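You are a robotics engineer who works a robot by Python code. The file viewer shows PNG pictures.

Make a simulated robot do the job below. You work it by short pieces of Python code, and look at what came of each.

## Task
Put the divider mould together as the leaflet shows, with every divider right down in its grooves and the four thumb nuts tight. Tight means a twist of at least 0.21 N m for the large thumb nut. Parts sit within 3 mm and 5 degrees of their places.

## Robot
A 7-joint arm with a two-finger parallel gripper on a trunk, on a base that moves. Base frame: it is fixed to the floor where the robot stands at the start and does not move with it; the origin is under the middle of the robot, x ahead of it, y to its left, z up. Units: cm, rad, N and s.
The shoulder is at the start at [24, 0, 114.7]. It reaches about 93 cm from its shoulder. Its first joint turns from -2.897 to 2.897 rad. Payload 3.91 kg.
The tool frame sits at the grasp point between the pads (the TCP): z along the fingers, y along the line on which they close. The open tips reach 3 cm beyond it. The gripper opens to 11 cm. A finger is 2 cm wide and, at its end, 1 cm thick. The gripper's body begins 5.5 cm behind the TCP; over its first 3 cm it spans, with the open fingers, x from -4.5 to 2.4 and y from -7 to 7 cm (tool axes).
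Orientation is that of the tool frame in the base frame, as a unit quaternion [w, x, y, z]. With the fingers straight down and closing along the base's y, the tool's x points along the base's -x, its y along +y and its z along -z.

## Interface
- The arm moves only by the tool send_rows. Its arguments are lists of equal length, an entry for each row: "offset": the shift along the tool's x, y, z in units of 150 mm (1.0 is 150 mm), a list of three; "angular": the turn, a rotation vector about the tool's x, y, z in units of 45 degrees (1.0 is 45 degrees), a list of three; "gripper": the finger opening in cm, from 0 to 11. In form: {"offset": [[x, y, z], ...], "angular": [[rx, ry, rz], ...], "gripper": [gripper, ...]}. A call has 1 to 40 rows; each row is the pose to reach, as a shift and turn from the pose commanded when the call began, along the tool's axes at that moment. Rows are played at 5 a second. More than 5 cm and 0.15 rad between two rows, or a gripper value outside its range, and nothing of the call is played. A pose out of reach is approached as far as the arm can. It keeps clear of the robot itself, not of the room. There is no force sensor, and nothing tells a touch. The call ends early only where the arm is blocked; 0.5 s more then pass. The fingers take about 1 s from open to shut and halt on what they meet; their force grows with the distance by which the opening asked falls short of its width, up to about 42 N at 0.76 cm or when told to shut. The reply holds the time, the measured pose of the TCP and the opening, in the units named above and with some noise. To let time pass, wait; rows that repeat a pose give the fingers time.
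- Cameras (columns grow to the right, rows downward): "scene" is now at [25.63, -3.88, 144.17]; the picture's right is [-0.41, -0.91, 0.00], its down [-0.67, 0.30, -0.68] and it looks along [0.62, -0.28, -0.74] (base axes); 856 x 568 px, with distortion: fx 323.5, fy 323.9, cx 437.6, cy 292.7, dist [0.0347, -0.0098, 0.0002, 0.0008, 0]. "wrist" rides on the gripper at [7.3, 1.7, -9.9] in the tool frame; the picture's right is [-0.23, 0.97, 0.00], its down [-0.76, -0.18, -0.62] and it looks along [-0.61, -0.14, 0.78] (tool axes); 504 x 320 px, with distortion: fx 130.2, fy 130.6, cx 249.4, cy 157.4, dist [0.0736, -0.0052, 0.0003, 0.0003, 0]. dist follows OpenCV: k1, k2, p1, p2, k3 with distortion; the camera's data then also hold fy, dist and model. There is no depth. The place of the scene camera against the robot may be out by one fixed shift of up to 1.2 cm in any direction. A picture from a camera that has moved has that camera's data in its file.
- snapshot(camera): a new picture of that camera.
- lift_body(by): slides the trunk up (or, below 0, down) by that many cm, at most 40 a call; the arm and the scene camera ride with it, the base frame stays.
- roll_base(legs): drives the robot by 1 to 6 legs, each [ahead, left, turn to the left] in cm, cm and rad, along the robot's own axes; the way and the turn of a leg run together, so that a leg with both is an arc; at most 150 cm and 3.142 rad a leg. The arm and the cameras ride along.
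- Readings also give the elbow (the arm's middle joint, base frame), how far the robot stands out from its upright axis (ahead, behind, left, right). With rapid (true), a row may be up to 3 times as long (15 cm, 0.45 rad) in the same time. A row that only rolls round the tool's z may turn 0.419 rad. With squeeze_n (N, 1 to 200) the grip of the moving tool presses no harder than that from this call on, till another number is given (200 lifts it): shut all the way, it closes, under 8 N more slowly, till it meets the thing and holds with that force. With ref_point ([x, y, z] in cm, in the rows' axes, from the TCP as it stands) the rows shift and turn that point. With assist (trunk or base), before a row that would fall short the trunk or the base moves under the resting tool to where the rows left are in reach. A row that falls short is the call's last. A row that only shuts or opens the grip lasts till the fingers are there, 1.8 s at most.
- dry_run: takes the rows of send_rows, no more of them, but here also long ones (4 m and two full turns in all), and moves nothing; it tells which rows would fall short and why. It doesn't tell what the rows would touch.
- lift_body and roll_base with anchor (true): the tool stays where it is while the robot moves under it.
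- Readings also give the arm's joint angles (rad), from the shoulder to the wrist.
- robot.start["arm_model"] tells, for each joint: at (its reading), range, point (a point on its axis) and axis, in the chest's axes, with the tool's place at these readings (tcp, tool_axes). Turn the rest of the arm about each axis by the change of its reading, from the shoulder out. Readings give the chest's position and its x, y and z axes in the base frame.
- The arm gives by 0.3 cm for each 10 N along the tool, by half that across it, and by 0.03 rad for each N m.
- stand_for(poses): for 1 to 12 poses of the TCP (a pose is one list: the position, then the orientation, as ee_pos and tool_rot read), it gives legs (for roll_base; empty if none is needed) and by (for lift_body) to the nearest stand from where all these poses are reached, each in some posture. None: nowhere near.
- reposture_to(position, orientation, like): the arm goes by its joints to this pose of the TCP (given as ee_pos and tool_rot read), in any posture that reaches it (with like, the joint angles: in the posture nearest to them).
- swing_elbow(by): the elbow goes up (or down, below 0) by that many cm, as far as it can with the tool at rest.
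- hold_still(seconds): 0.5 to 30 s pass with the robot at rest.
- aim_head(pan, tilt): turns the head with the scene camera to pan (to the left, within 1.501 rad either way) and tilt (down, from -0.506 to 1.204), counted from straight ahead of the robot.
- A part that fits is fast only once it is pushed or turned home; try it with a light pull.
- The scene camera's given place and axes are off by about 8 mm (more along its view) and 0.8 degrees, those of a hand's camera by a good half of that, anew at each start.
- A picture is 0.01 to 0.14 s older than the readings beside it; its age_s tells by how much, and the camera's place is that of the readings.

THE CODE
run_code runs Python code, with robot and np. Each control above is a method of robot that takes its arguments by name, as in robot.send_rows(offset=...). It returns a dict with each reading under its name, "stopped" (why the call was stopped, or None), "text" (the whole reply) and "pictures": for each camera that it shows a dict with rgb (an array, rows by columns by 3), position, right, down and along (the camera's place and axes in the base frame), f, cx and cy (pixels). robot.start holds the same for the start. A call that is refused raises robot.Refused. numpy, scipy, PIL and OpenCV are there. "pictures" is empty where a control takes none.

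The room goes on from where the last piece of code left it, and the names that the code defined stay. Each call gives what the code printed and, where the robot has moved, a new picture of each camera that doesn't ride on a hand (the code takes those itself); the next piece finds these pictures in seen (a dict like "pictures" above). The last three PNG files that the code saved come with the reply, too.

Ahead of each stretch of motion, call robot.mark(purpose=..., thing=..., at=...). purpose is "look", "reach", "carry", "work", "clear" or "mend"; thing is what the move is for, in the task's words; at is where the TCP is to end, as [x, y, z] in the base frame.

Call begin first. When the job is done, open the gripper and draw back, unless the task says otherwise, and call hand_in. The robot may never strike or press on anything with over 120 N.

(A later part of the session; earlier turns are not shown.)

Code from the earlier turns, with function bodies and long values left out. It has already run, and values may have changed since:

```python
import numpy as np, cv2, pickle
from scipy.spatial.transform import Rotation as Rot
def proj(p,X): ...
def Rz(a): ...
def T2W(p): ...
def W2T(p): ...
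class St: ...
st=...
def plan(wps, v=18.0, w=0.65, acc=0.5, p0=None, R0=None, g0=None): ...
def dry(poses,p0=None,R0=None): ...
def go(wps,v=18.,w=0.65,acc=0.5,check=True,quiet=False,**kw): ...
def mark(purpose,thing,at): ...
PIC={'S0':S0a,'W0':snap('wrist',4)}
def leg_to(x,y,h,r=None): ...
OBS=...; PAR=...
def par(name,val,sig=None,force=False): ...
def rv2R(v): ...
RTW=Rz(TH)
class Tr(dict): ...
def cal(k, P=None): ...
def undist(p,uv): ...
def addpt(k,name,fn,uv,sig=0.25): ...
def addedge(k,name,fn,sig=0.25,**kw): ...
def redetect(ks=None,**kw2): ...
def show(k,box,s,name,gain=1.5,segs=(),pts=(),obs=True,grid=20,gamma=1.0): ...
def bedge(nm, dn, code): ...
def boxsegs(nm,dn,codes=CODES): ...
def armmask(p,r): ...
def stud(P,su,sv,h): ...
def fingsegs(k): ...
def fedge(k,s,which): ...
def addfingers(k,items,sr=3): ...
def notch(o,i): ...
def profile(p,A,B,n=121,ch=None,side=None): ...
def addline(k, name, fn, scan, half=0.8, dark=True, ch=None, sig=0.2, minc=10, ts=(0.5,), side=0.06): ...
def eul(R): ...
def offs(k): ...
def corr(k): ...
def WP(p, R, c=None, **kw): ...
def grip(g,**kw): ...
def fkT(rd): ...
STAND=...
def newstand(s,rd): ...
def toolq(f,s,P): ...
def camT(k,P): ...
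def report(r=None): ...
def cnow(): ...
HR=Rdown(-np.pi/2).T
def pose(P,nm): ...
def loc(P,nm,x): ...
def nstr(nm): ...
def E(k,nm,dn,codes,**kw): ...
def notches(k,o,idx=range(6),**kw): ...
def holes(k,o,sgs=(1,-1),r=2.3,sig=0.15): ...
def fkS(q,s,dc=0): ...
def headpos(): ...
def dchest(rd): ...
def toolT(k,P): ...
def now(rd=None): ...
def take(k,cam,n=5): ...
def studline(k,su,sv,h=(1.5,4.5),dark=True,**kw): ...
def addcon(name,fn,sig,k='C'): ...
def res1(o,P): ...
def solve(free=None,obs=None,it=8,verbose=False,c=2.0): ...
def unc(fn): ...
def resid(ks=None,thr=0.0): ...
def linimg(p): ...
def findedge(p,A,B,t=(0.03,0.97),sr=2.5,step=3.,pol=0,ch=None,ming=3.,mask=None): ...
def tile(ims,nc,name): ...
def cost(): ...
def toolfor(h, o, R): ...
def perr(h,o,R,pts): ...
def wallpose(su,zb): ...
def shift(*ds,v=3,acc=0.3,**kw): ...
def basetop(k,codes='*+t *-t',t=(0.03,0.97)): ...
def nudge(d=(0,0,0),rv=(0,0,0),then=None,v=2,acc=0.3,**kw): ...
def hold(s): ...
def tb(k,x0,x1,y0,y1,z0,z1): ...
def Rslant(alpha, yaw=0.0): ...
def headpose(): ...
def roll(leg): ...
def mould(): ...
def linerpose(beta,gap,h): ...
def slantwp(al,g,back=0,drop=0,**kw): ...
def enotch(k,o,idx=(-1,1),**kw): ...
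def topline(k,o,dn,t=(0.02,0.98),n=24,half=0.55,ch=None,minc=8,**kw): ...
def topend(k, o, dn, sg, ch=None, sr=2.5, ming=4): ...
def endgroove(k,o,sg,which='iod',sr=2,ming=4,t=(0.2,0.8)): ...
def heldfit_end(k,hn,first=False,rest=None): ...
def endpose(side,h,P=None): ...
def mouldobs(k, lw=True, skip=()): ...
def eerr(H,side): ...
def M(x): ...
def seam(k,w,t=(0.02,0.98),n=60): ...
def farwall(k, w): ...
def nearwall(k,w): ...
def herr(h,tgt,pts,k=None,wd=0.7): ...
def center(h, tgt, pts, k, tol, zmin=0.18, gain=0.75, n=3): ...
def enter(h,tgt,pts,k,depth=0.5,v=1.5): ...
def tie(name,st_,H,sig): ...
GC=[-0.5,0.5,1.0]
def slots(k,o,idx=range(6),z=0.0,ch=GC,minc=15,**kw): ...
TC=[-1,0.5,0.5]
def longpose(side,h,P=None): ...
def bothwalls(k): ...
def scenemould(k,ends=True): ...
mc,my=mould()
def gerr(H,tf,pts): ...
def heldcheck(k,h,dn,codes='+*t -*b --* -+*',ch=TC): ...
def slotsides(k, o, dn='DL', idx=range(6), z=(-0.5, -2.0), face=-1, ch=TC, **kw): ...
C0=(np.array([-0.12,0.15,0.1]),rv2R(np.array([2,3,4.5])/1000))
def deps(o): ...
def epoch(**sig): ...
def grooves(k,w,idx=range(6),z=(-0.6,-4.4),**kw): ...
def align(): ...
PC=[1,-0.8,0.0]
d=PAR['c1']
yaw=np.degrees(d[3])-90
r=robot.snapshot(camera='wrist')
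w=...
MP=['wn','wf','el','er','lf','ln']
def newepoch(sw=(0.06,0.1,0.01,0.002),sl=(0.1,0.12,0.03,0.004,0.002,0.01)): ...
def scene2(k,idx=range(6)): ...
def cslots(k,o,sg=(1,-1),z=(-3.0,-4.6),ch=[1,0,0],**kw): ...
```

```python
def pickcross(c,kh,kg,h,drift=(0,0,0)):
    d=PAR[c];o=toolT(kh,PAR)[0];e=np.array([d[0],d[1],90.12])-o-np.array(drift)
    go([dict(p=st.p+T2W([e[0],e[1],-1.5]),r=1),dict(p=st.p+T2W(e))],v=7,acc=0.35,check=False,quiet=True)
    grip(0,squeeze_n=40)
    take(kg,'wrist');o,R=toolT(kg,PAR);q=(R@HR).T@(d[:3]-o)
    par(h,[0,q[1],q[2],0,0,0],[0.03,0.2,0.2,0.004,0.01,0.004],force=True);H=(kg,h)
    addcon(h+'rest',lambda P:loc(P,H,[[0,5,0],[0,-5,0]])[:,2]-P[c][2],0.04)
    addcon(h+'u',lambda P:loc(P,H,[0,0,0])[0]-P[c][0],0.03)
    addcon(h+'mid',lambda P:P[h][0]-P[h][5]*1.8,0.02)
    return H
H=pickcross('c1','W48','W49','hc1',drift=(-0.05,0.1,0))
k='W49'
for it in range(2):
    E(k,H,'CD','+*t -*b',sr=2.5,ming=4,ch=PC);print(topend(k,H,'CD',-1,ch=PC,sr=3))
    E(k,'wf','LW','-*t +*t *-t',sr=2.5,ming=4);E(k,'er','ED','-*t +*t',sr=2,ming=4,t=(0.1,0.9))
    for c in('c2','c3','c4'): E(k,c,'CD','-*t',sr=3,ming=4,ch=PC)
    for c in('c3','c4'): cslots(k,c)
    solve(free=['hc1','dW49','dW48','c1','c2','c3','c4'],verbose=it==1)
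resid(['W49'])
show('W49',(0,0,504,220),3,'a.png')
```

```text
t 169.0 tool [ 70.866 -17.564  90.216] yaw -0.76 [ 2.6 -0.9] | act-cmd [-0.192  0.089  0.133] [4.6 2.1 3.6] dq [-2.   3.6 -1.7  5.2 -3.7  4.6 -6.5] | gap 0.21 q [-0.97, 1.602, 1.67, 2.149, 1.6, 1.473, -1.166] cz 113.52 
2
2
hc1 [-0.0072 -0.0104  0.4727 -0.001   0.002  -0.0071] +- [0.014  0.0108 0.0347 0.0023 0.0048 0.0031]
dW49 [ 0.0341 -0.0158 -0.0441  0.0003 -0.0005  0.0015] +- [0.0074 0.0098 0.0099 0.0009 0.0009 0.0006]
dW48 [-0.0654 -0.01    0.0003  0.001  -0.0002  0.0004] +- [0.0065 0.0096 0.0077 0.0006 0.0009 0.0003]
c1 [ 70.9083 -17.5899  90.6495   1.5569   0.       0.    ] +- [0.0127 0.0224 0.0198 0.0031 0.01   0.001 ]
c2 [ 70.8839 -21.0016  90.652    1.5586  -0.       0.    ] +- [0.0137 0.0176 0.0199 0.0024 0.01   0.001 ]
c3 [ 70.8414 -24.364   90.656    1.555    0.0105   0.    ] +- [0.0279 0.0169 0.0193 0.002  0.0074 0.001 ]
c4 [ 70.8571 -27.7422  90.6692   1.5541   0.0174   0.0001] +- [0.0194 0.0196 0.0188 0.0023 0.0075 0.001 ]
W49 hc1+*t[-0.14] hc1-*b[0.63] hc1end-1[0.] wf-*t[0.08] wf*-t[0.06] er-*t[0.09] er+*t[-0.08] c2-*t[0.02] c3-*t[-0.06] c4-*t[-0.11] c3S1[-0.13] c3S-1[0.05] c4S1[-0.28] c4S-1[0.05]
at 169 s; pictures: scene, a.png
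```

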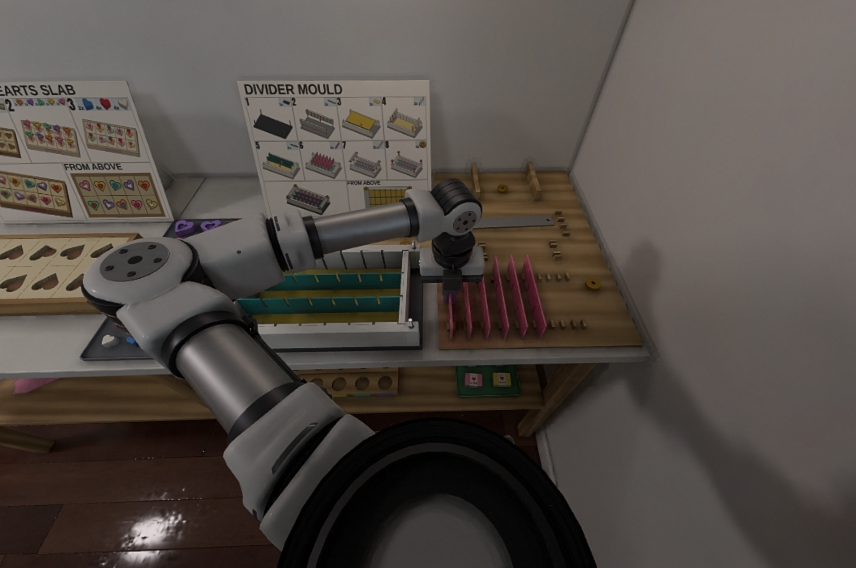

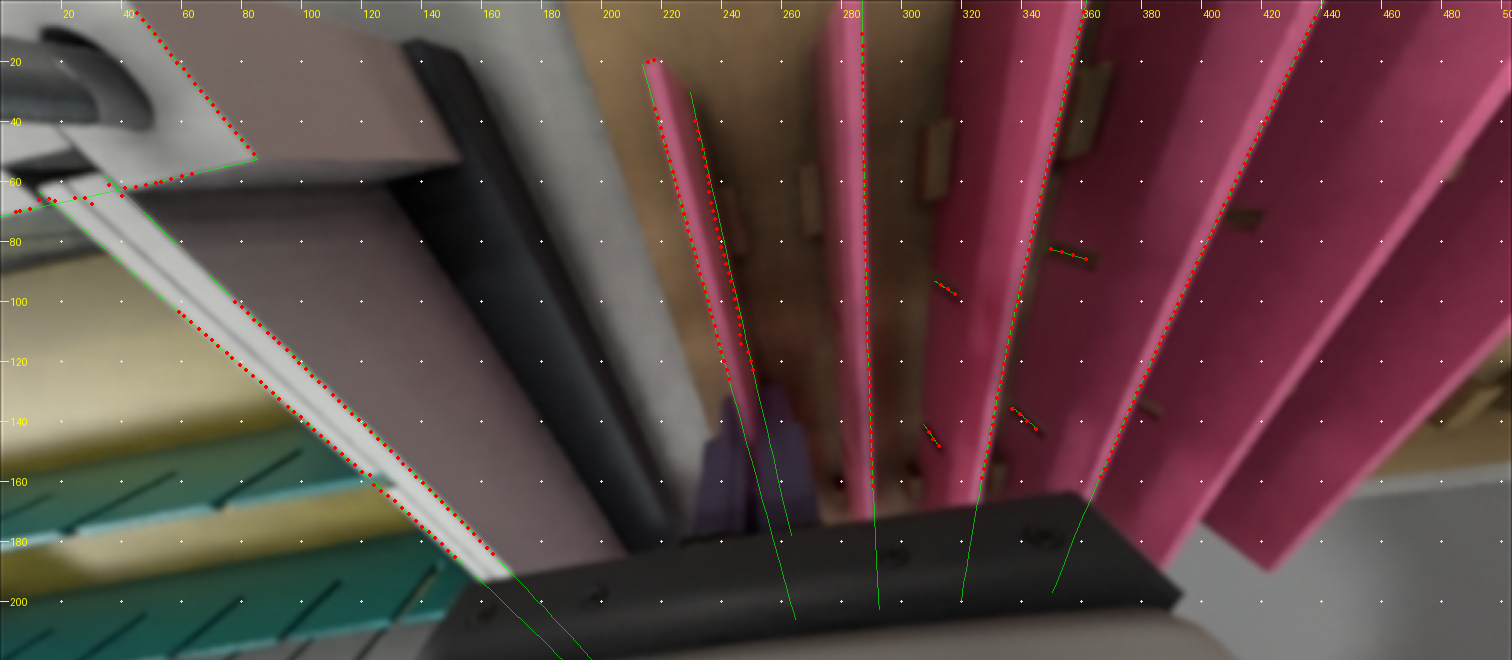

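```python
par('p3',[5.68],[0.1],force=True);par('CD',[0.3,17.86,5.03],[0.01,0.1,0.03],force=True)
def cslots(k,o,sg=(1,-1),z=(-3.0,-4.6),ch=[1,0,0],minc=10,**kw):
    out=[]
    for s_ in sg:
        fn=lambda P,s_=s_:loc(P,o,[[0,s_*P['p3'][0]/2,z[0]],[0,s_*P['p3'][0]/2,z[1]]])
        out.append(addline(k,nstr(o)+'S%d'%s_,fn,pose(PAR,o)[1][:,1],ch=ch,minc=minc,side=0.1,ts=np.linspace(0,1,4),**kw))
    return out
CS=['c1','c2','c3','c4','c5','c6']
for c in CS:
    PAR[c][4]=0;par(c,PAR[c].copy(),[0.12,0.15,0.02,0.004,0.0005,0.01],force=True)
for c in('c4','c5','c6'): print(cslots('W48',c,z=(-3.0,-4.0) if c=='c6' else (-3,-4.6)))
for c in('c3','c4'): print(cslots('W49',c))
for c in CS: topend('S48',c,'CD',1,ch=PC) ;topend('S45',c,'CD',1,ch=PC);topend('S45',c,'CD',-1,ch=PC)
for c in('c4','c5','c6'): print(cslots('S45',c,minc=5))
E('W49',H,'CD','-*b',sr=2,ming=4,ch=PC,t=(0.02,0.1))
solve(free=CS+['p3','CD','hc1','dW49','dW48','dS45'],verbose=True);resid(['W48','W49','S45'])
```

```text
[0.49, 0.45]
[0.52, 0.41]
[0.54, 0.43]
[0.61, 0.51]
[0.47, 0.43]
[0.57, 0.72]
[0.62, 0.65]
[0.61, 0.79]
c1 [ 70.9118 -17.569   90.6533   1.5556   0.       0.0044] +- [0.0189 0.024  0.0191 0.0031 0.0005 0.0054]
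c2 [ 70.8687 -20.9963  90.6388   1.5585   0.       0.0003] +- [0.0185 0.0207 0.0193 0.0025 0.0005 0.0055]
c3 [ 70.7729 -24.3583  90.6562   1.553    0.       0.0058] +- [0.026  0.0204 0.0184 0.0024 0.0005 0.0056]
c4 [ 70.7851 -27.7354  90.6733   1.5516   0.       0.0055] +- [0.0173 0.023  0.0157 0.0023 0.0005 0.0033]
c5 [ 70.7361 -31.1346  90.6559   1.5556   0.      -0.0034] +- [0.0192 0.0265 0.0163 0.0027 0.0005 0.0034]
c6 [ 70.7198 -34.5318  90.6538   1.5554   0.       0.0004] +- [0.02   0.0289 0.0161 0.0029 0.0005 0.0034]
p3 [5.7396] +- [0.0136]
CD [ 0.2926 17.8402  5.0231] +- [0.0092 0.0338 0.0299]
hc1 [-0.012  -0.0186  0.4778  0.0007  0.0019 -0.0076] +- [0.0142 0.02   0.0352 0.0022 0.0048 0.0029]
dW49 [ 0.0258 -0.0001 -0.048   0.     -0.0001  0.0007] +- [0.008  0.0134 0.0124 0.0009 0.0009 0.0007]
dW48 [-0.0783  0.003  -0.0029  0.0011 -0.0001 -0.0007] +- [0.0089 0.0123 0.0139 0.0008 0.0009 0.0006]
dS45 [-0.0043 -0.0353  0.0301 -0.0007 -0.0004 -0.0003] +- [0.0255 0.0256 0.0274 0.0004 0.0004 0.0005]
W48 wf-*t[0.13] wf+*t[-0.17] wf*-t[-0.02] wfn0[0.03] er-*t[-0.05] er+*t[-0.09] lftop[0.11] lntop[0.06] c1+*t[0.02] c2-*t[-0.02] c3-*t[0.02] c4-*t[0.02] c5-*t[-0.08] c6-*t[-0.02] c1end-1[-0.08] c2end-1[0.17] c4S1[-0.43] c4S-1[0.06] c5S1[0.08] c5S-1[0.03] c6S1[0.1] c6S-1[-0.03]
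W49 hc1+*t[-0.18] hc1end-1[-0.] wf-*t[0.] wf*-t[0.06] er-*t[0.06] er+*t[-0.12] c2-*t[0.02] c3-*t[-0.03] c4-*t[-0.05] c3S1[-0.04] c3S-1[0.01] c4S1[-0.09] c4S-1[0.04] hc1-*b[0.21]
S45 c1end1[0.2] c1end-1[0.16] c2end1[0.03] c2end-1[-0.61] c3end-1[-0.14] c4end1[0.05] c4end-1[-0.01] c5end1[-0.09] c5end-1[-0.3] c6end1[0.24] c6end-1[-0.41] c4S1[0.03] c4S-1[-0.08] c5S1[0.26] c5S-1[0.01] c6S1[0.17] c6S-1[-0.01]
at 169 s; pictures: none, as the robot has not moved
```

```python
OBS[:]=[o for o in OBS if not(o['k'] in('S45','S48') and o['name'][0]=='c')]
def gpts(i,P=None):
    P=P or PAR;y=(i-2.5)*P['pitch'][0]
    return loc(P,'wf',[-0.75,y,0]),loc(P,'wn',[-0.75,-y,0]),loc(P,'lf',[0,y,-2.5]),loc(P,'ln',[0,y,-2.5])
def crosspose(i,h,dv=0.,du=0.,P=None):
    P=P or PAR;A,B,F,N=gpts(i,P);d=A-B;yaw=np.arctan2(d[1],d[0])+np.pi/2;R=Rz(yaw)
    c=(A+B)/2;c=c+R[:,1]*(((F+N)/2-c)@R[:,1]-du)+R[:,0]*dv;c[2]=P['base'][2]+P['CD'][2]+h
    return c,R
def geo(i):
    A,B,F,N=gpts(i);c=(A+B)/2;e=(A-B)/np.linalg.norm(A-B);n=np.array([-e[1],e[0],0]);y=(i-2.5)*PAR['pitch'][0]
    print('slot',i,'long u offset %.3f spacing %.3f'%(((F+N)/2-c)@e,(F-N)@e),'v offsets far %.3f near %.3f'%((loc(PAR,'lf',[0,y,0])-c)@n,(loc(PAR,'ln',[0,y,0])-c)@n),'walls apart %.3f'%(np.linalg.norm(A-B)-0.5))
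for i in(0,5): geo(i)
cends=[[0,-8.8,-5.02],[0,8.8,-5.02]]
def carrycross(h,i,C,hov=0.6,dv=-0.02):
    p,R=toolfor(h,*crosspose(i,5.48+hov,dv))
    mark('carry','cross divider',T2W(toolfor(h,*crosspose(i,0.38,dv))[0]))
    z=W2T(st.p)[2]
    w=[dict(p=st.p+T2W([0,0,2.5]),v=8),dict(p=st.p+T2W([0,0,101.0-z]),r=2.5),WP(p+[0,0,101.0-p[2]],R,C,r=1.5),WP(p,R,C,v=7)]
    return go(w)
C2=(np.array([-0.15,0.12,0.08]),rv2R(np.array([3,2,3.8])/1000))
carrycross('hc1',0,C2)
take('W50','wrist');take('S50','scene',8)
H=('W50','hc1')
show('W50',(0,0,504,220),3,'a.png',segs=boxsegs(H,'CD',['+*t','-*b'])+boxsegs('lf','DL',['+*t','-*t'])+boxsegs('ln','DL',['+*t','-*t'])+boxsegs('wf','LW',['+*t','-*t']))
show('S50',(290,220,440,370),7,'b.png',obs=False)
```

```text
slot 0 long u offset -0.075 spacing 5.728 v offsets far -0.057 near -0.099 walls apart 17.177
slot 5 long u offset -0.230 spacing 5.795 v offsets far -0.058 near -0.100 walls apart 17.212
t 172.0 tool [71.203 -3.579 97.677] yaw -1.35 [-9.1 -4.7] | act-cmd [-0.22   0.179  0.149] [ 1.6 -1.   0.8] dq [-8.1  2.  -3.6  6.1 -2.   1.9  1. ] | gap 0.21 q [-1.3, 1.635, 1.48, 2.1, 1.466, 1.607, -0.782] cz 113.58
at 172 s; pictures: scene, a.png, b.png
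```

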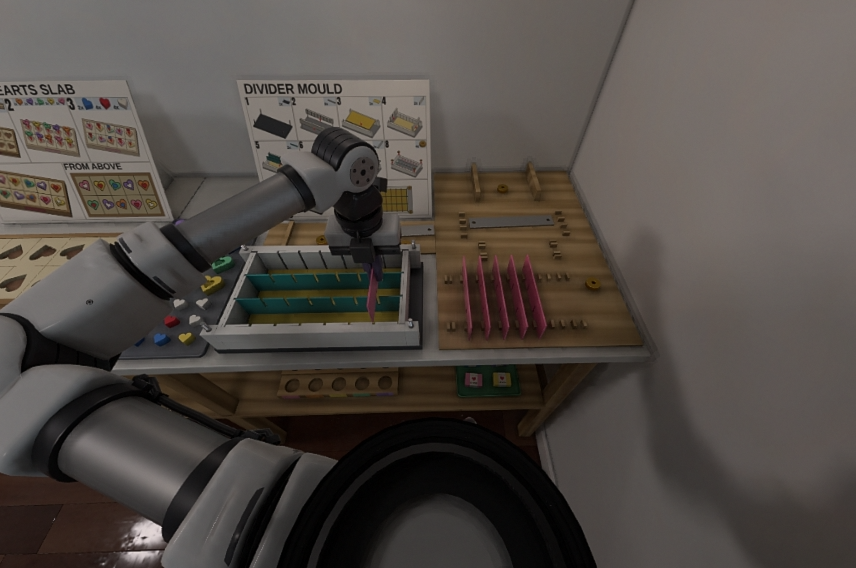

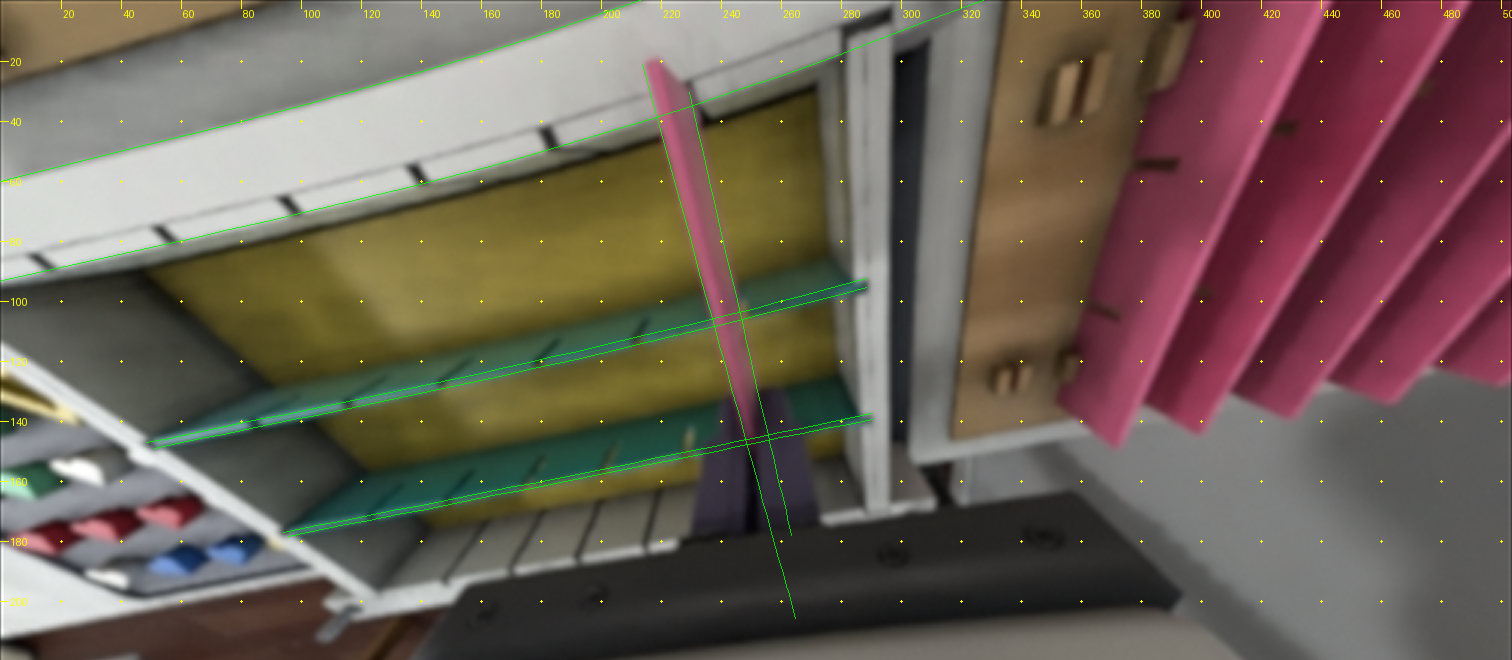

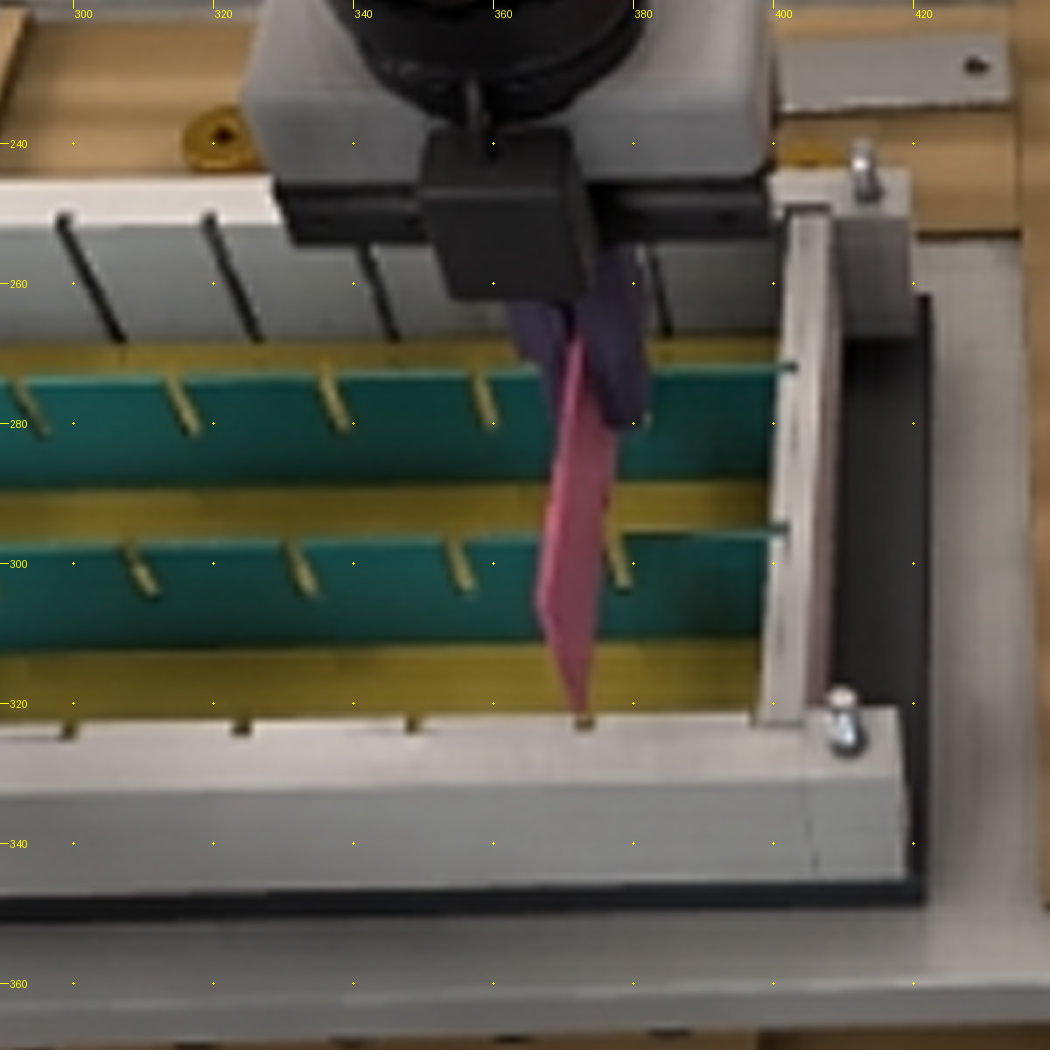

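```python
def maskheld(k,h,dn='CD',grow=3):
    # add the held plate (and the placed cross dividers) to the picture's mask; returns the old mask
    p=cal(k);m0=PIC[k]['mask'];m=m0.astype(np.uint8).copy();d=PAR[dn]
    for o in ([(k,h)] if h else [])+PLACED:
        ys=np.linspace(-d[1]/2,d[1]/2,12)
        for a,b in zip(ys[:-1],ys[1:]):
            X=loc(PAR,o,[[x,y,z] for x in(-.15,.15) for y in(a,b) for z in(0,-d[2])])
            if (((X-p['position'])@p['along'])/np.linalg.norm(X-p['position'],axis=1)).min()<0.3: continue
            hull=cv2.convexHull(np.round(proj(p,X)).astype(np.int32));cv2.fillConvexPoly(m,hull,1);cv2.polylines(m,[hull],True,1,2*grow)
    PIC[k]['mask']=m;return m0
PLACED=[]
def wristmould(k,h,skip=()):
    m0=maskheld(k,h)
    r=notches(k,'wf',idx=[i for i in range(6) if i not in skip],minc=25);E(k,'wf','LW','-*t +*t',sr=1.8,ming=4,t=(0.12,0.88));seam(k,'wf')
    for n in('lf','ln'): topline(k,n,'DL',t=(0.03,0.97),n=40,ch=GC,half=0.5)
    for e in('el','er'): E(k,e,'ED','-*t +*t',sr=1.8,ming=4,t=(0.1,0.9))
    PIC[k]['mask']=m0;return r
def wristheld(k,h):
    H=(k,h);E(k,H,'CD','+*t -*b',sr=2.5,ming=4,ch=PC,t=(0.01,0.4));topend(k,H,'CD',-1,ch=PC,sr=3)
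def sceneheld(k,h):
    H=(k,h);m0=PIC[k]['mask'];PIC[k]['mask']=np.zeros_like(m0)
    E(k,H,'CD','+*t -*b',sr=2,ming=4,ch=PC,t=(0.68,0.98));E(k,H,'CD','++* -+*',sr=1.5,ming=4,ch=PC,t=(0.1,0.8));PIC[k]['mask']=m0
def scenemould2(k,h):
    m0=maskheld(k,h,grow=2);scene2(k);PIC[k]['mask']=m0
def cerr(k,h,i,dv=0.,hh=5.48):
    o,R=crosspose(i,hh,dv);e=loc(PAR,(k,h),cends)-(o+np.array(cends)@R.T)
    e=e@Rz(my);return e
for it in range(2):
    wristmould('W50','hc1');wristheld('W50','hc1');scenemould2('S50','hc1');sceneheld('S50','hc1')
    solve(free=MP+['hc1','dW50','dS50','dW49','dW48','dW47','dS48'],verbose=['hc1','dW50','dS50']+MP if it else False)
resid(['W50','S50']);print(cerr('W50','hc1',0));geo(0);geo(5)
show('W50',(0,0,504,220),3,'a.png');show('S50',(290,220,440,370),7,'b.png')
```

```text
wn [62.0095  7.2737 92.4697  3.1205] +- [0.0162 0.0158 0.0092 0.0011]
wf [81.1632  6.8902 92.4658 -0.0209] +- [0.0137 0.0131 0.0084 0.0007]
el [71.8647 22.747  92.4658  1.5496] +- [0.1199 0.0251 0.0097 0.003 ]
er [71.1518 -8.5814 92.4725 -1.5917] +- [0.1199 0.014  0.0088 0.0017]
lf [74.344   6.975  92.3746 -0.0167  0.0026  0.0062] +- [0.0139 0.014  0.0162 0.001  0.0014 0.0034]
ln [68.6097  7.0551 92.3869 -0.0141 -0.0001  0.0166] +- [0.0146 0.0151 0.018  0.0011 0.0015 0.0053]
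hc1 [-0.0131 -0.0258  0.4751 -0.0008  0.0013 -0.0069] +- [0.01   0.0092 0.0278 0.0014 0.0047 0.0022]
dW50 [-0.0082  0.0064 -0.0047  0.      0.0002  0.0003] +- [0.0136 0.0162 0.019  0.0008 0.0009 0.0007]
dS50 [ 0.0095  0.0011 -0.0001 -0.0002 -0.0001 -0.    ] +- [0.0237 0.0225 0.0253 0.0004 0.0004 0.0004]
W50 wfn1[0.08] wfn2[-0.03] wfn3[-0.03] wfn4[-0.1] wfn5[-0.09] wf-*t[0.08] wf+*t[-0.18] wfseam[0.02] lftop[0.14] lntop[0.17] el-*t[-0.11] el+*t[0.1] er-*t[-0.02] er+*t[0.1] hc1+*t[-0.05] hc1-*b[-0.32] hc1end-1[0.27]
S50 wnn0[-0.01] wnn1[-0.02] wnn2[-0.09] wnn3[-0.09] wnn4[-0.] wn-*t[0.11] wfn4[0.02] wf-*t[0.26] wn+*t[-0.01] wn+*b[-0.27] base-*b[0.05] wf+*t[-0.13] el-*t[0.04] el+*t[-0.06] er-*t[0.12] er+*t[-0.02] lfS1[0.01] lfS2[-0.05] lfS3[-0.1] lfS4[0.05] lfS5[0.08] lf+*t[0.23] lf-*b[-0.11] lnS1[-0.01] lnS2[-0.03] lnS3[-0.02] lnS4[0.02] lnS5[0.08] ln+*t[-0.05] ln-*b[0.05] hc1+*t[-0.2] hc1-*b[0.13] hc1++*[-0.45]
[[-0.05  -0.004  0.692]
 [-0.05   0.07   0.632]]
slot 0 long u offset -0.076 spacing 5.733 v offsets far -0.052 near -0.086 walls apart 17.160
slot 5 long u offset -0.196 spacing 5.788 v offsets far -0.052 near -0.086 walls apart 17.155
at 172 s; pictures: a.png, b.png
```

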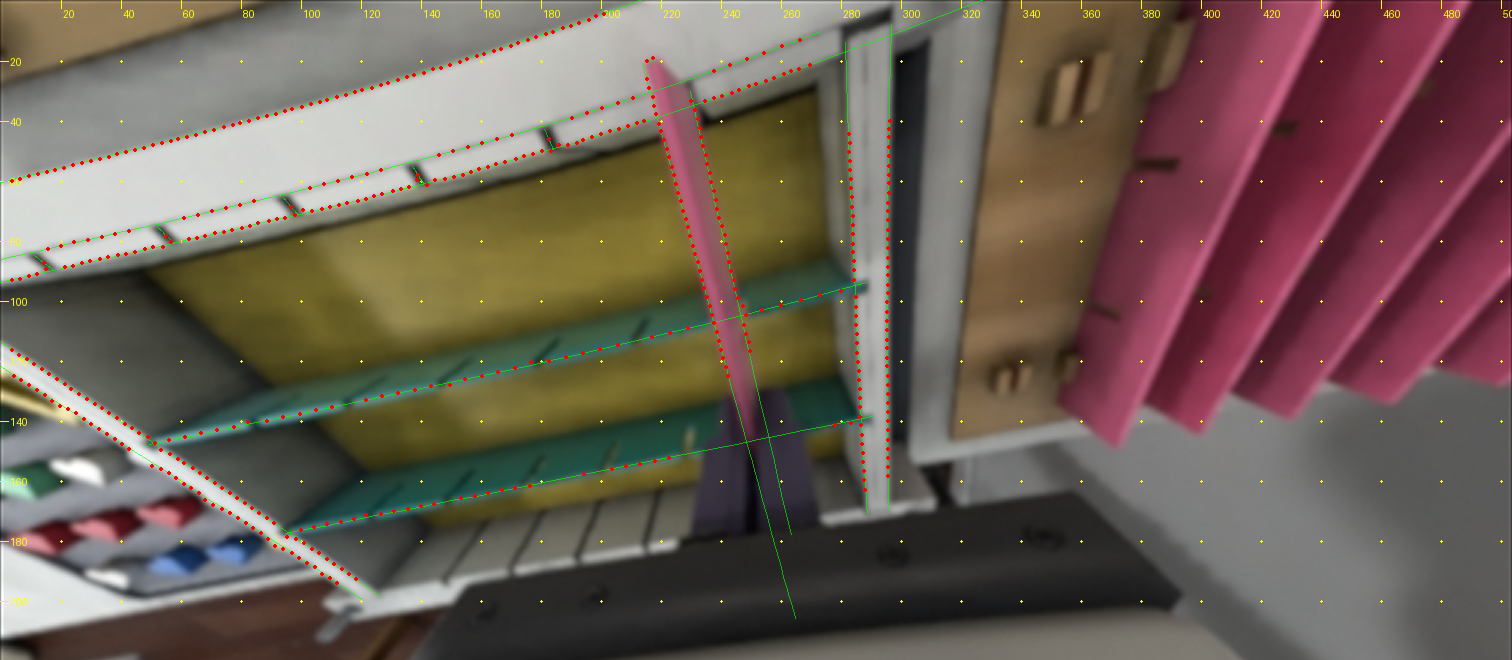

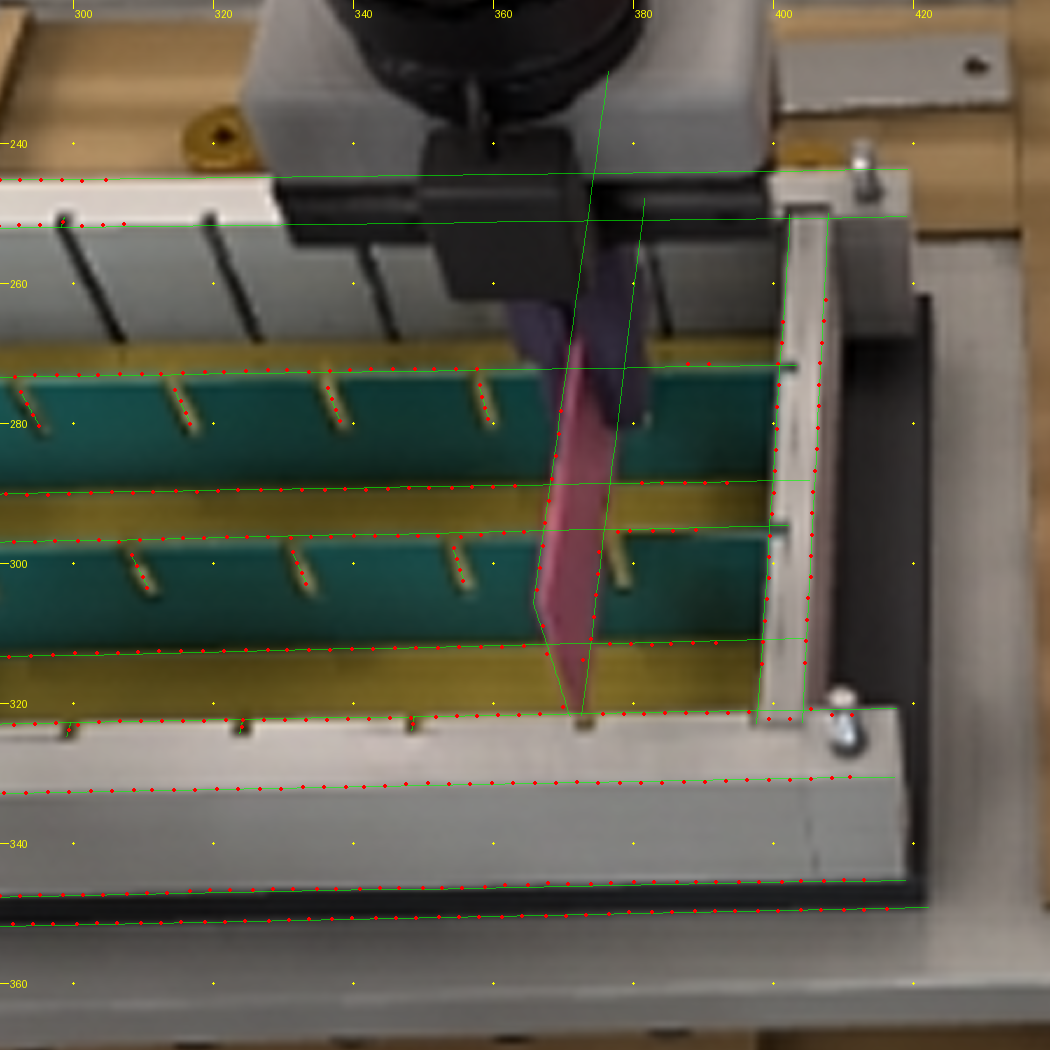

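```python
KN=[50]
def look(h,i,dv=0.,hh=5.48,scene=False,free=(),quiet=False):
    KN[0]+=1;k='W%d'%KN[0];take(k,'wrist',4);fr=['d'+k]+list(free)
    if scene: ks='S%d'%KN[0];take(ks,'scene',6);fr.append('d'+ks)
    for it in range(2):
        wristmould(k,h)
        if scene: scenemould2(ks,h)
        solve(free=fr)
    e=cerr(k,h,i,dv,hh)
    if not quiet: print('  ',k,'err far',e[0].round(3),'near',e[1].round(3),'dW',PAR['d'+k][:3].round(3),'give z %.2f'%cnow()[0][2])
    return k,e
nudge([0.04,-0.05,-0.4],[0,0,3],v=1.2)
k,e=look('hc1',0)
```

```text
t 173.0 tool [71.207 -3.558 97.362] yaw -1.32 [-8.8 -2.9] | act-cmd [-0.256  0.249  0.234] [ 1.9  0.9 -1.6] dq [-9.3  3.1 -5.2  5.2 -4.9  4.3  5.1] | gap 0.21 q [-1.3, 1.632, 1.487, 2.1, 1.471, 1.604, -0.782] cz 113.58 
   W51 err far [-0.091  0.072  0.315] near [-0.091  0.136  0.282] dW [-0.044  0.06  -0.053] give z 0.23
at 173 s; pictures: scene
```

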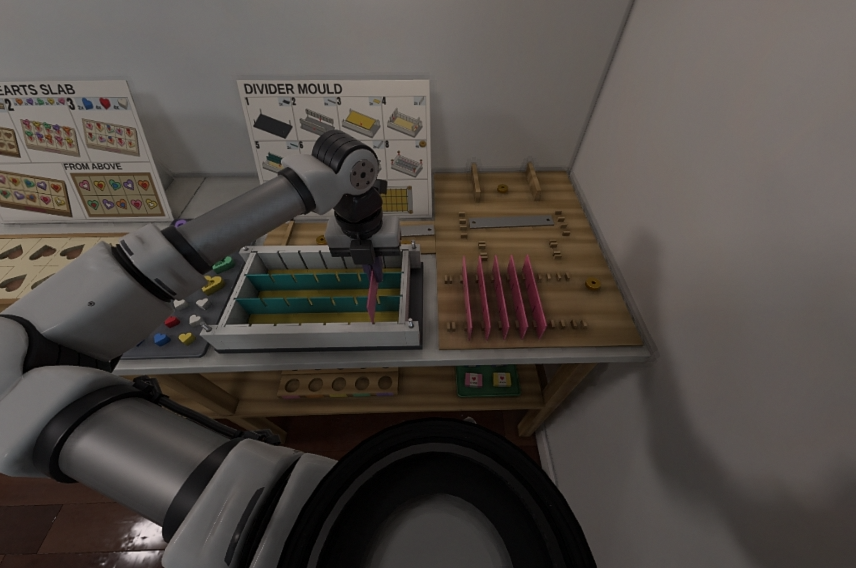

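```python
LOG=[]
for p_,R_,r_ in st.log:
    q=np.array(r_['joint angles']);A=np.array(r_['chest axes']).T
    LOG.append((p_,R_,r_))
print(len(LOG))
# which log entries belong to stand 3
i3=[i for i,(p_,R_,r_) in enumerate(LOG) if abs(r_['robot x, y, heading'][0]-LOG[-1][2]['robot x, y, heading'][0])<0.8 and abs(r_['robot x, y, heading'][1]-LOG[-1][2]['robot x, y, heading'][1])<0.8] if 'robot x, y, heading' in LOG[-1][2] else None
print(i3)
DAT=[]
for i in i3:
    p_,R_,r_=LOG[i]
    dc=r_.get('dc')
    if dc is None: dc=np.array([0,0,r_['chest position'][2]-STAND[3][0][2]])
    f=fkS(r_['joint angles'],3,dc);o,R=toolq(f,3,PAR);Rc=RTW.T@R_
    DAT.append(dict(i=i,t=r_['t'],pc=W2T(p_),Rc=Rc,err=np.r_[o-W2T(p_),Rot.from_matrix(R@Rc.T).as_rotvec()],J=f[2],q=np.array(r_['joint angles']),dc=dc,ok='dc' in r_))
Wt=np.diag([1,1,1,30,30,30.])
for a,b in zip(DAT[:-1],DAT[1:]):
    dx=np.r_[b['pc']-a['pc']-(b['dc']-a['dc']),Rot.from_matrix(b['Rc']@a['Rc'].T).as_rotvec()]
    if np.linalg.norm(dx[:3])<7 and np.linalg.norm(dx[3:])<0.05 and np.abs(dx).max()>0.01:
        J=(a['J']+b['J'])/2;Jp=np.linalg.pinv(J)
        print('%5.1f'%b['t'],'dqcmd',np.round(Jp@dx*1000).astype(int),'dq',np.round((b['q']-a['q'])*1000).astype(int),'e',np.round(np.linalg.pinv(b['J'])@b['err']*1000).astype(int),'dcz %.2f'%(b['dc']-a['dc'])[2],'' if a['ok'] and b['ok'] else '?')
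```

```text
83
[34, 35, 36, 37, 38, 39, 40, 41, 42, 43, 44, 45, 46, 47, 48, 49, 50, 51, 52, 53, 54, 55, 56, 57, 58, 59, 60, 61, 62, 63, 64, 65, 66, 67, 68, 69, 70, 71, 72, 73, 74, 75, 76, 77, 78, 79, 80, 81, 82]
 84.0 dqcmd [ 15 -57  79  -6  79 -55 -11] dq [ 13 -56  79 -10  79 -56  -5] e [-4  0  1 -1 -1  1  1] dcz 0.00 ?
 93.6 dqcmd [  0 -15  27   1  27 -15   2] dq [ -2 -16  28   0  26 -17   5] e [-7 -1  1  2  0  0 -1] dcz 0.00 ?
 95.5 dqcmd [ -4 -63 115   2 116 -63   3] dq [  0 -53 109   3 105 -61  -3] e [-3  6 -8  4 -8  7 -7] dcz 0.12 ?
 96.3 dqcmd [ 0  5 -9  1 -9  5  0] dq [ 2  0 -1 -3 -2  0  2] e [-1  1  1  0 -1  2 -5] dcz -0.14 ?
102.4 dqcmd [  1  -7   8  26   8  -6 -28] dq [ -2  -7   9  27   8  -9 -28] e [-6  4  0  0  0  3 -1] dcz 0.00 ?
103.1 dqcmd [ 0  0  0  3  0  0 -3] dq [ 0  0  1  7  2  0 -7] e [-6  4  1  4  1  3 -4] dcz 0.00 ?
109.9 dqcmd [ 12 -56  72   2  72 -56 -15] dq [ 14 -54  74   6  71 -60 -19] e [ 1 -2  2 -2 -1  1 -1] dcz 0.00 ?
117.6 dqcmd [-2 -5  5  5  5 -5 -3] dq [-4 -4  4 11  3 -5 -5] e [-2  4 -1  0 -2  5 -2] dcz 0.00 ?
118.3 dqcmd [ 0 -2  2 -2  2 -2  2] dq [ 0 -3  3 -2  4 -2  2] e [-2  3  1  0  0  4 -2] dcz 0.00 ?
119.2 dqcmd [ 0 -9  9  2  9 -9 -1] dq [ 0 -7  9  2  9 -9 -2] e [-2  4  0  0  0  4 -4] dcz 0.00 ?
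121.2 dqcmd [  1 -69  72   3  72 -69  -3] dq [  2 -77  56  -4  78 -52   0] e [-1  9 -5 -6 -6  9 -1] dcz 0.12 ?
122.0 dqcmd [ 0  5 -5  1 -5  5  0] dq [ 2  0  0 -3 -2  0  2] e [  1   3   0 -10  -2   5   1] dcz -0.03 ?
128.6 dqcmd [  4 -57  55  -8  55 -57   1] dq [  7 -56  59 -16  54 -59   5] e [ 2  1  4 -7  0  5 -5] dcz 0.00 ?
129.4 dqcmd [0 0 0 0 0 0 0] dq [-5 -3 -3  6 -2 -5  2] e [-3 -2  0 -1 -3  1 -3] dcz 0.03 ?
135.3 dqcmd [-2 -4  6  3  6 -4 -1] dq [-3 -4  5  5  5 -4 -2] e [-2  1  2 -2 -3  4 -1] dcz 0.00 ?
135.9 dqcmd [ 1 -1  2 -1  2 -1  1] dq [ 0  0  0 -3  0 -1  3] e [-2  2 -1 -4 -5  5  1] dcz 0.00 ?
137.2 dqcmd [ -1 -12  16   2  16 -12   0] dq [  0 -10  16   5  16 -13  -5] e [-2  3 -1 -1 -4  5 -4] dcz 0.00 ?
139.2 dqcmd [ -3 -68  91   1  91 -68   3] dq [ -4 -77  73   0  98 -48   7] e [-3  9 -8 -1 -9  9  0] dcz 0.59 ?
140.1 dqcmd [ 1  4 -6  1 -6  5 -2] dq [ 2  2 -1  0 -2  0 -2] e [-2  5 -4 -2 -4  5  0] dcz -0.04 ?
140.7 dqcmd [ 0  4 -5  2 -5  4 -3] dq [-2  0  0  5  0 -2 -5] e [-4  1  1  0  2  0 -2] dcz -0.22 ?
147.3 dqcmd [ -2 -58  48   5  48 -59  -4] dq [ -9 -58  52  11  46 -61  -5] e [-7 -2  0  2 -2  1  5] dcz 0.00 ?
154.1 dqcmd [ 2 -4  6  1  6 -4 -2] dq [ 5 -3  7  1  5 -5 -7] e [-4 -1  2 -1  2 -1  1] dcz 0.00 ?
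154.7 dqcmd [-3 -1  2  0  2 -1  2] dq [-3  0  0  4  0  0  0] e [-4  0  0  2  0  0 -1] dcz 0.00 ?
155.3 dqcmd [ 0 -1  2 -3  2 -1  3] dq [ 0  0  0 -4  0  0  6] e [-4  1 -2  1 -2  2  2] dcz 0.00 ?
156.4 dqcmd [ -1 -11  18   3  18 -11   0] dq [ 1 -2 21  9 32 -9 -9] e [-2 10  1  7 12  4 -8] dcz 0.00 ?
157.2 dqcmd [ 2  1 -1  4 -1  1 -6] dq [-1  0 -2  5 -4  0 -2] e [-4  9  0  8  9  4 -4] dcz 0.00 ?
157.9 dqcmd [-1  0  0  1  0  0 -6] dq [ 5  2  2 -5 -1  4 -7] e [ 2 11  2  2  8  7 -4] dcz 0.00 ?
159.2 dqcmd [ 3  1 -2  3 -2  1 -6] dq [  0  -6  -2   0 -11  -2  -2] e [-1  4  1 -1  0  5 -1] dcz -0.01 ?
161.1 dqcmd [-11 -59  84  -5  78 -55  19] dq [-12 -57  87  -3  79 -61  16] e [-1  2  2  1  3  2 -4] dcz 0.01 ?
161.8 dqcmd [ 0  1 -1 -1 -1  1  1] dq [-4  0 -3  1 -6  0  5] e [-5  1  0  3 -2  2  0] dcz -0.01 ?
162.6 dqcmd [0 0 0 0 0 0 0] dq [0 0 0 0 0 0 0] e [-5  1  0  3 -2  2  0] dcz 0.01 ?
168.3 dqcmd [  2 -52  96  -3  96 -52   0] dq [ -2 -47  96   2  92 -54   0] e [ 0  2  1  4 -1  3 -6] dcz 0.00 ?
173.0 dqcmd [ 2 -5  8  1  8 -5 -4] dq [ 0 -3  7  0  5 -3  0] e [-9  4 -6  4 -6  5  5] dcz 0.00 ?
at 173 s; pictures: none, as the robot has not moved
```

```python
shift([0.08,-0.03,-0.48],[0.0,-0.13,-0.03],v=0.9)
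k,e=look('hc1',0,scene=True,free=['wn','wf','lf','ln'][:0]);resid([k,'S'+k[1:]])
show(k,(180,0,300,160),6,'a.png',obs=False)
```

```text
t 174.2 tool [71.25  -3.726 96.815] yaw -1.19 [-6.2 -4.1] | act-cmd [-0.293  0.242  0.197] [ 4.4 -0.3  0.7] dq [-9.6  3.9 -3.9  8.  -2.3  3.7  0.7] | gap 0.21 q [-1.295, 1.627, 1.499, 2.103, 1.484, 1.597, -0.791] cz 113.58 
   W52 err far [-0.022 -0.064 -0.181] near [-0.022 -0.039 -0.235] dW [-0.027  0.058 -0.013] give z 0.20
W52 wfn1[0.14] wfn2[0.05] wfn3[0.02] wfn4[-0.11] wf-*t[0.08] wf+*t[-0.21] wfseam[0.04] lftop[0.09] lntop[0.1] el-*t[-0.] el+*t[0.19] er-*t[0.01] er+*t[0.04]
S52 wnn0[-0.1] wnn1[-0.17] wnn2[-0.05] wnn3[-0.05] wnn4[0.04] wn-*t[0.14] wfn4[0.] wf-*t[0.32] wn+*t[-0.02] wn+*b[-0.26] base-*b[0.04] wf+*t[-0.18] el-*t[0.04] el+*t[-0.09] er-*t[0.11] er+*t[-0.09] lfS1[-0.06] lfS2[-0.01] lfS3[0.] lfS4[0.08] lfS5[0.04] lf+*t[0.21] lf-*b[-0.14] lnS1[-0.] lnS2[-0.02] lnS3[-0.05] lnS4[0.01] lnS5[0.01] ln+*t[-0.07] ln-*b[0.05]
at 174 s; pictures: scene, a.png
```

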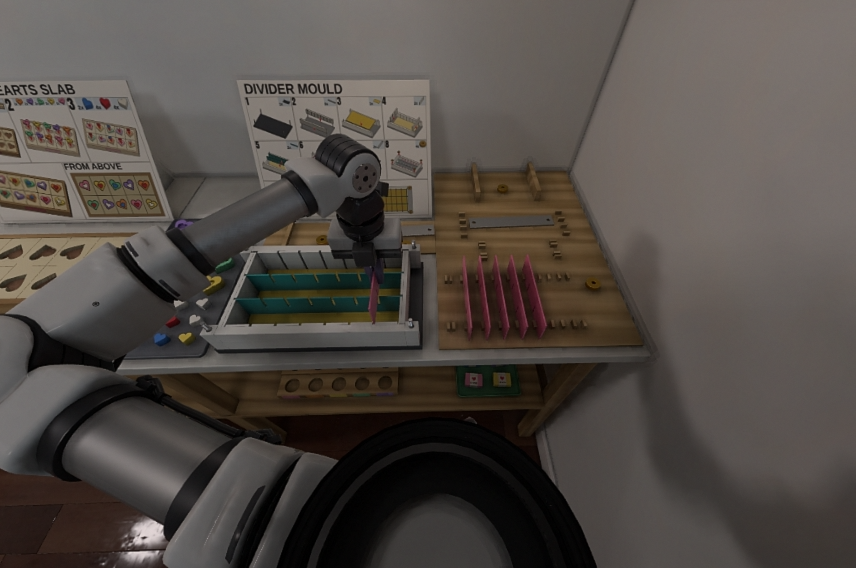

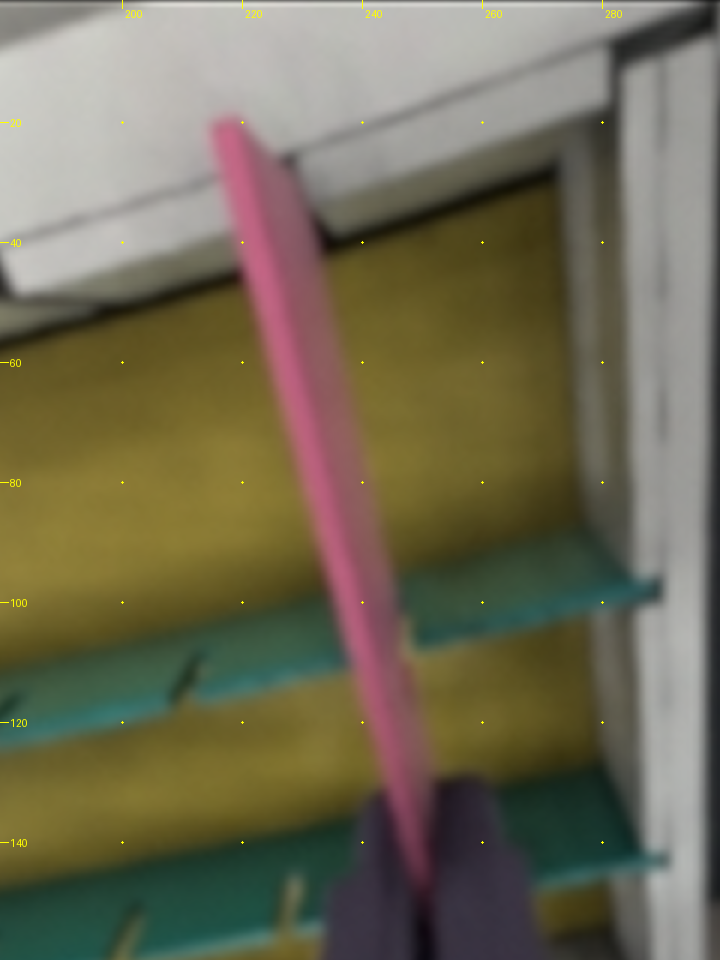

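```python
shift([0.0,0.0,-2.2],[0,0,-0.55],v=2.5)
k,e=look('hc1',0)
```

```text
t 175.8 tool [71.347 -3.666 94.378] yaw -1.06 [-5.  -2.7] | act-cmd [-0.196  0.302  0.51 ] [5.6 1.1 2.8] dq [-7.5  8.5 -9.3  3.7 -9.   8.4  0.7] | gap 0.21 q [-1.292, 1.6, 1.552, 2.101, 1.534, 1.567, -0.791] cz 113.49 
   W53 err far [ 0.129 -0.07  -2.563] near [ 0.129 -0.047 -2.598] dW [ 0.031 -0.021  0.053] give z 0.51
at 176 s; pictures: scene
```

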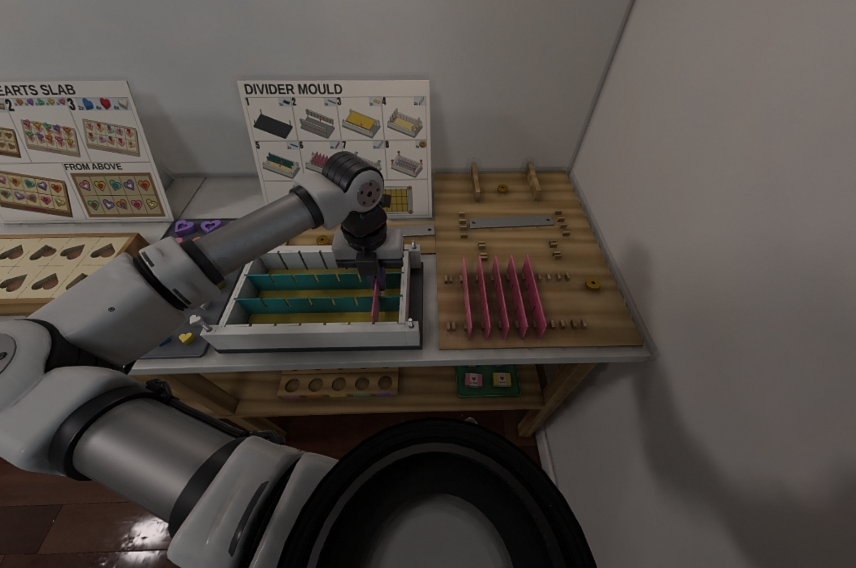

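```python
shift([-0.02,0,0.36],[-0.09,0,0.08],v=1.2)
k,e=look('hc1',0,scene=True);resid([k,'S'+k[1:]])
```

```text
t 176.8 tool [71.253 -3.707 94.424] yaw -1.24 [-5.6 -2.8] | act-cmd [-0.179  0.261  0.116] [ 5.1  0.9 -0.2] dq [-6.6  3.5 -1.4  3.9 -0.9  3.5  3. ] | gap 0.21 q [-1.295, 1.602, 1.55, 2.107, 1.531, 1.567, -0.791] cz 113.4 
   W54 err far [ 0.055 -0.078 -2.559] near [ 0.055 -0.032 -2.602] dW [0.049 0.031 0.006] give z 0.12
W54 wfn1[0.24] wfn2[0.05] wfn3[-0.01] wf-*t[0.15] wf+*t[-0.22] wfseam[0.08] lftop[-0.04] lntop[0.01] el-*t[-0.01] el+*t[0.18] er-*t[-0.04] er+*t[-0.03]
S54 wnn0[-0.05] wnn1[-0.11] wnn2[-0.05] wnn3[-0.15] wnn4[-0.02] wn-*t[0.05] wn+*t[-0.07] wn+*b[-0.32] base-*b[0.1] el-*t[-0.02] el+*t[-0.13] er-*t[0.16] er+*t[-0.06] lfS3[-0.08] lfS4[0.06] lfS5[0.24] lf+*t[0.2] lf-*b[-0.13] lnS1[0.04] lnS2[0.] lnS3[0.08] lnS4[0.03] lnS5[0.13] ln+*t[-0.13] ln-*b[0.22]
at 177 s; pictures: scene
```

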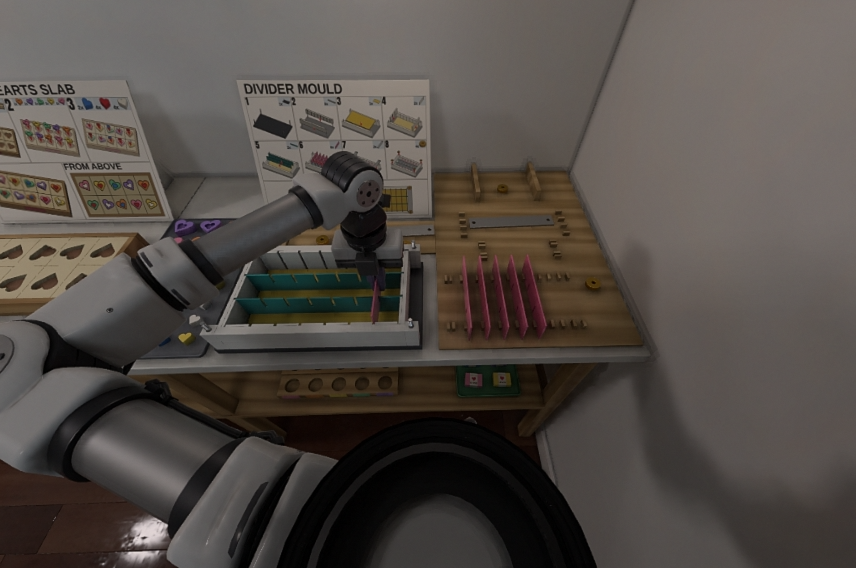

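```python
shift([-0.06,0,0.0],[-0.02,0,-0.45],v=1.0)
k,e=look('hc1',0)
```

```text
t 178.0 tool [71.193 -3.681 94.125] yaw -1.23 [-4.6 -4.5] | act-cmd [-0.16   0.287  0.267] [ 6.  -0.7 -0. ] dq [-7.1  5.6 -4.4  4.1 -2.4  4.6  2.8] | gap 0.21 q [-1.297, 1.599, 1.557, 2.11, 1.539, 1.562, -0.792] cz 113.41 
   W55 err far [-0.097 -0.078 -2.882] near [-0.097 -0.039 -2.943] dW [-0.047 -0.001 -0.027] give z 0.27
at 178 s; pictures: scene
```

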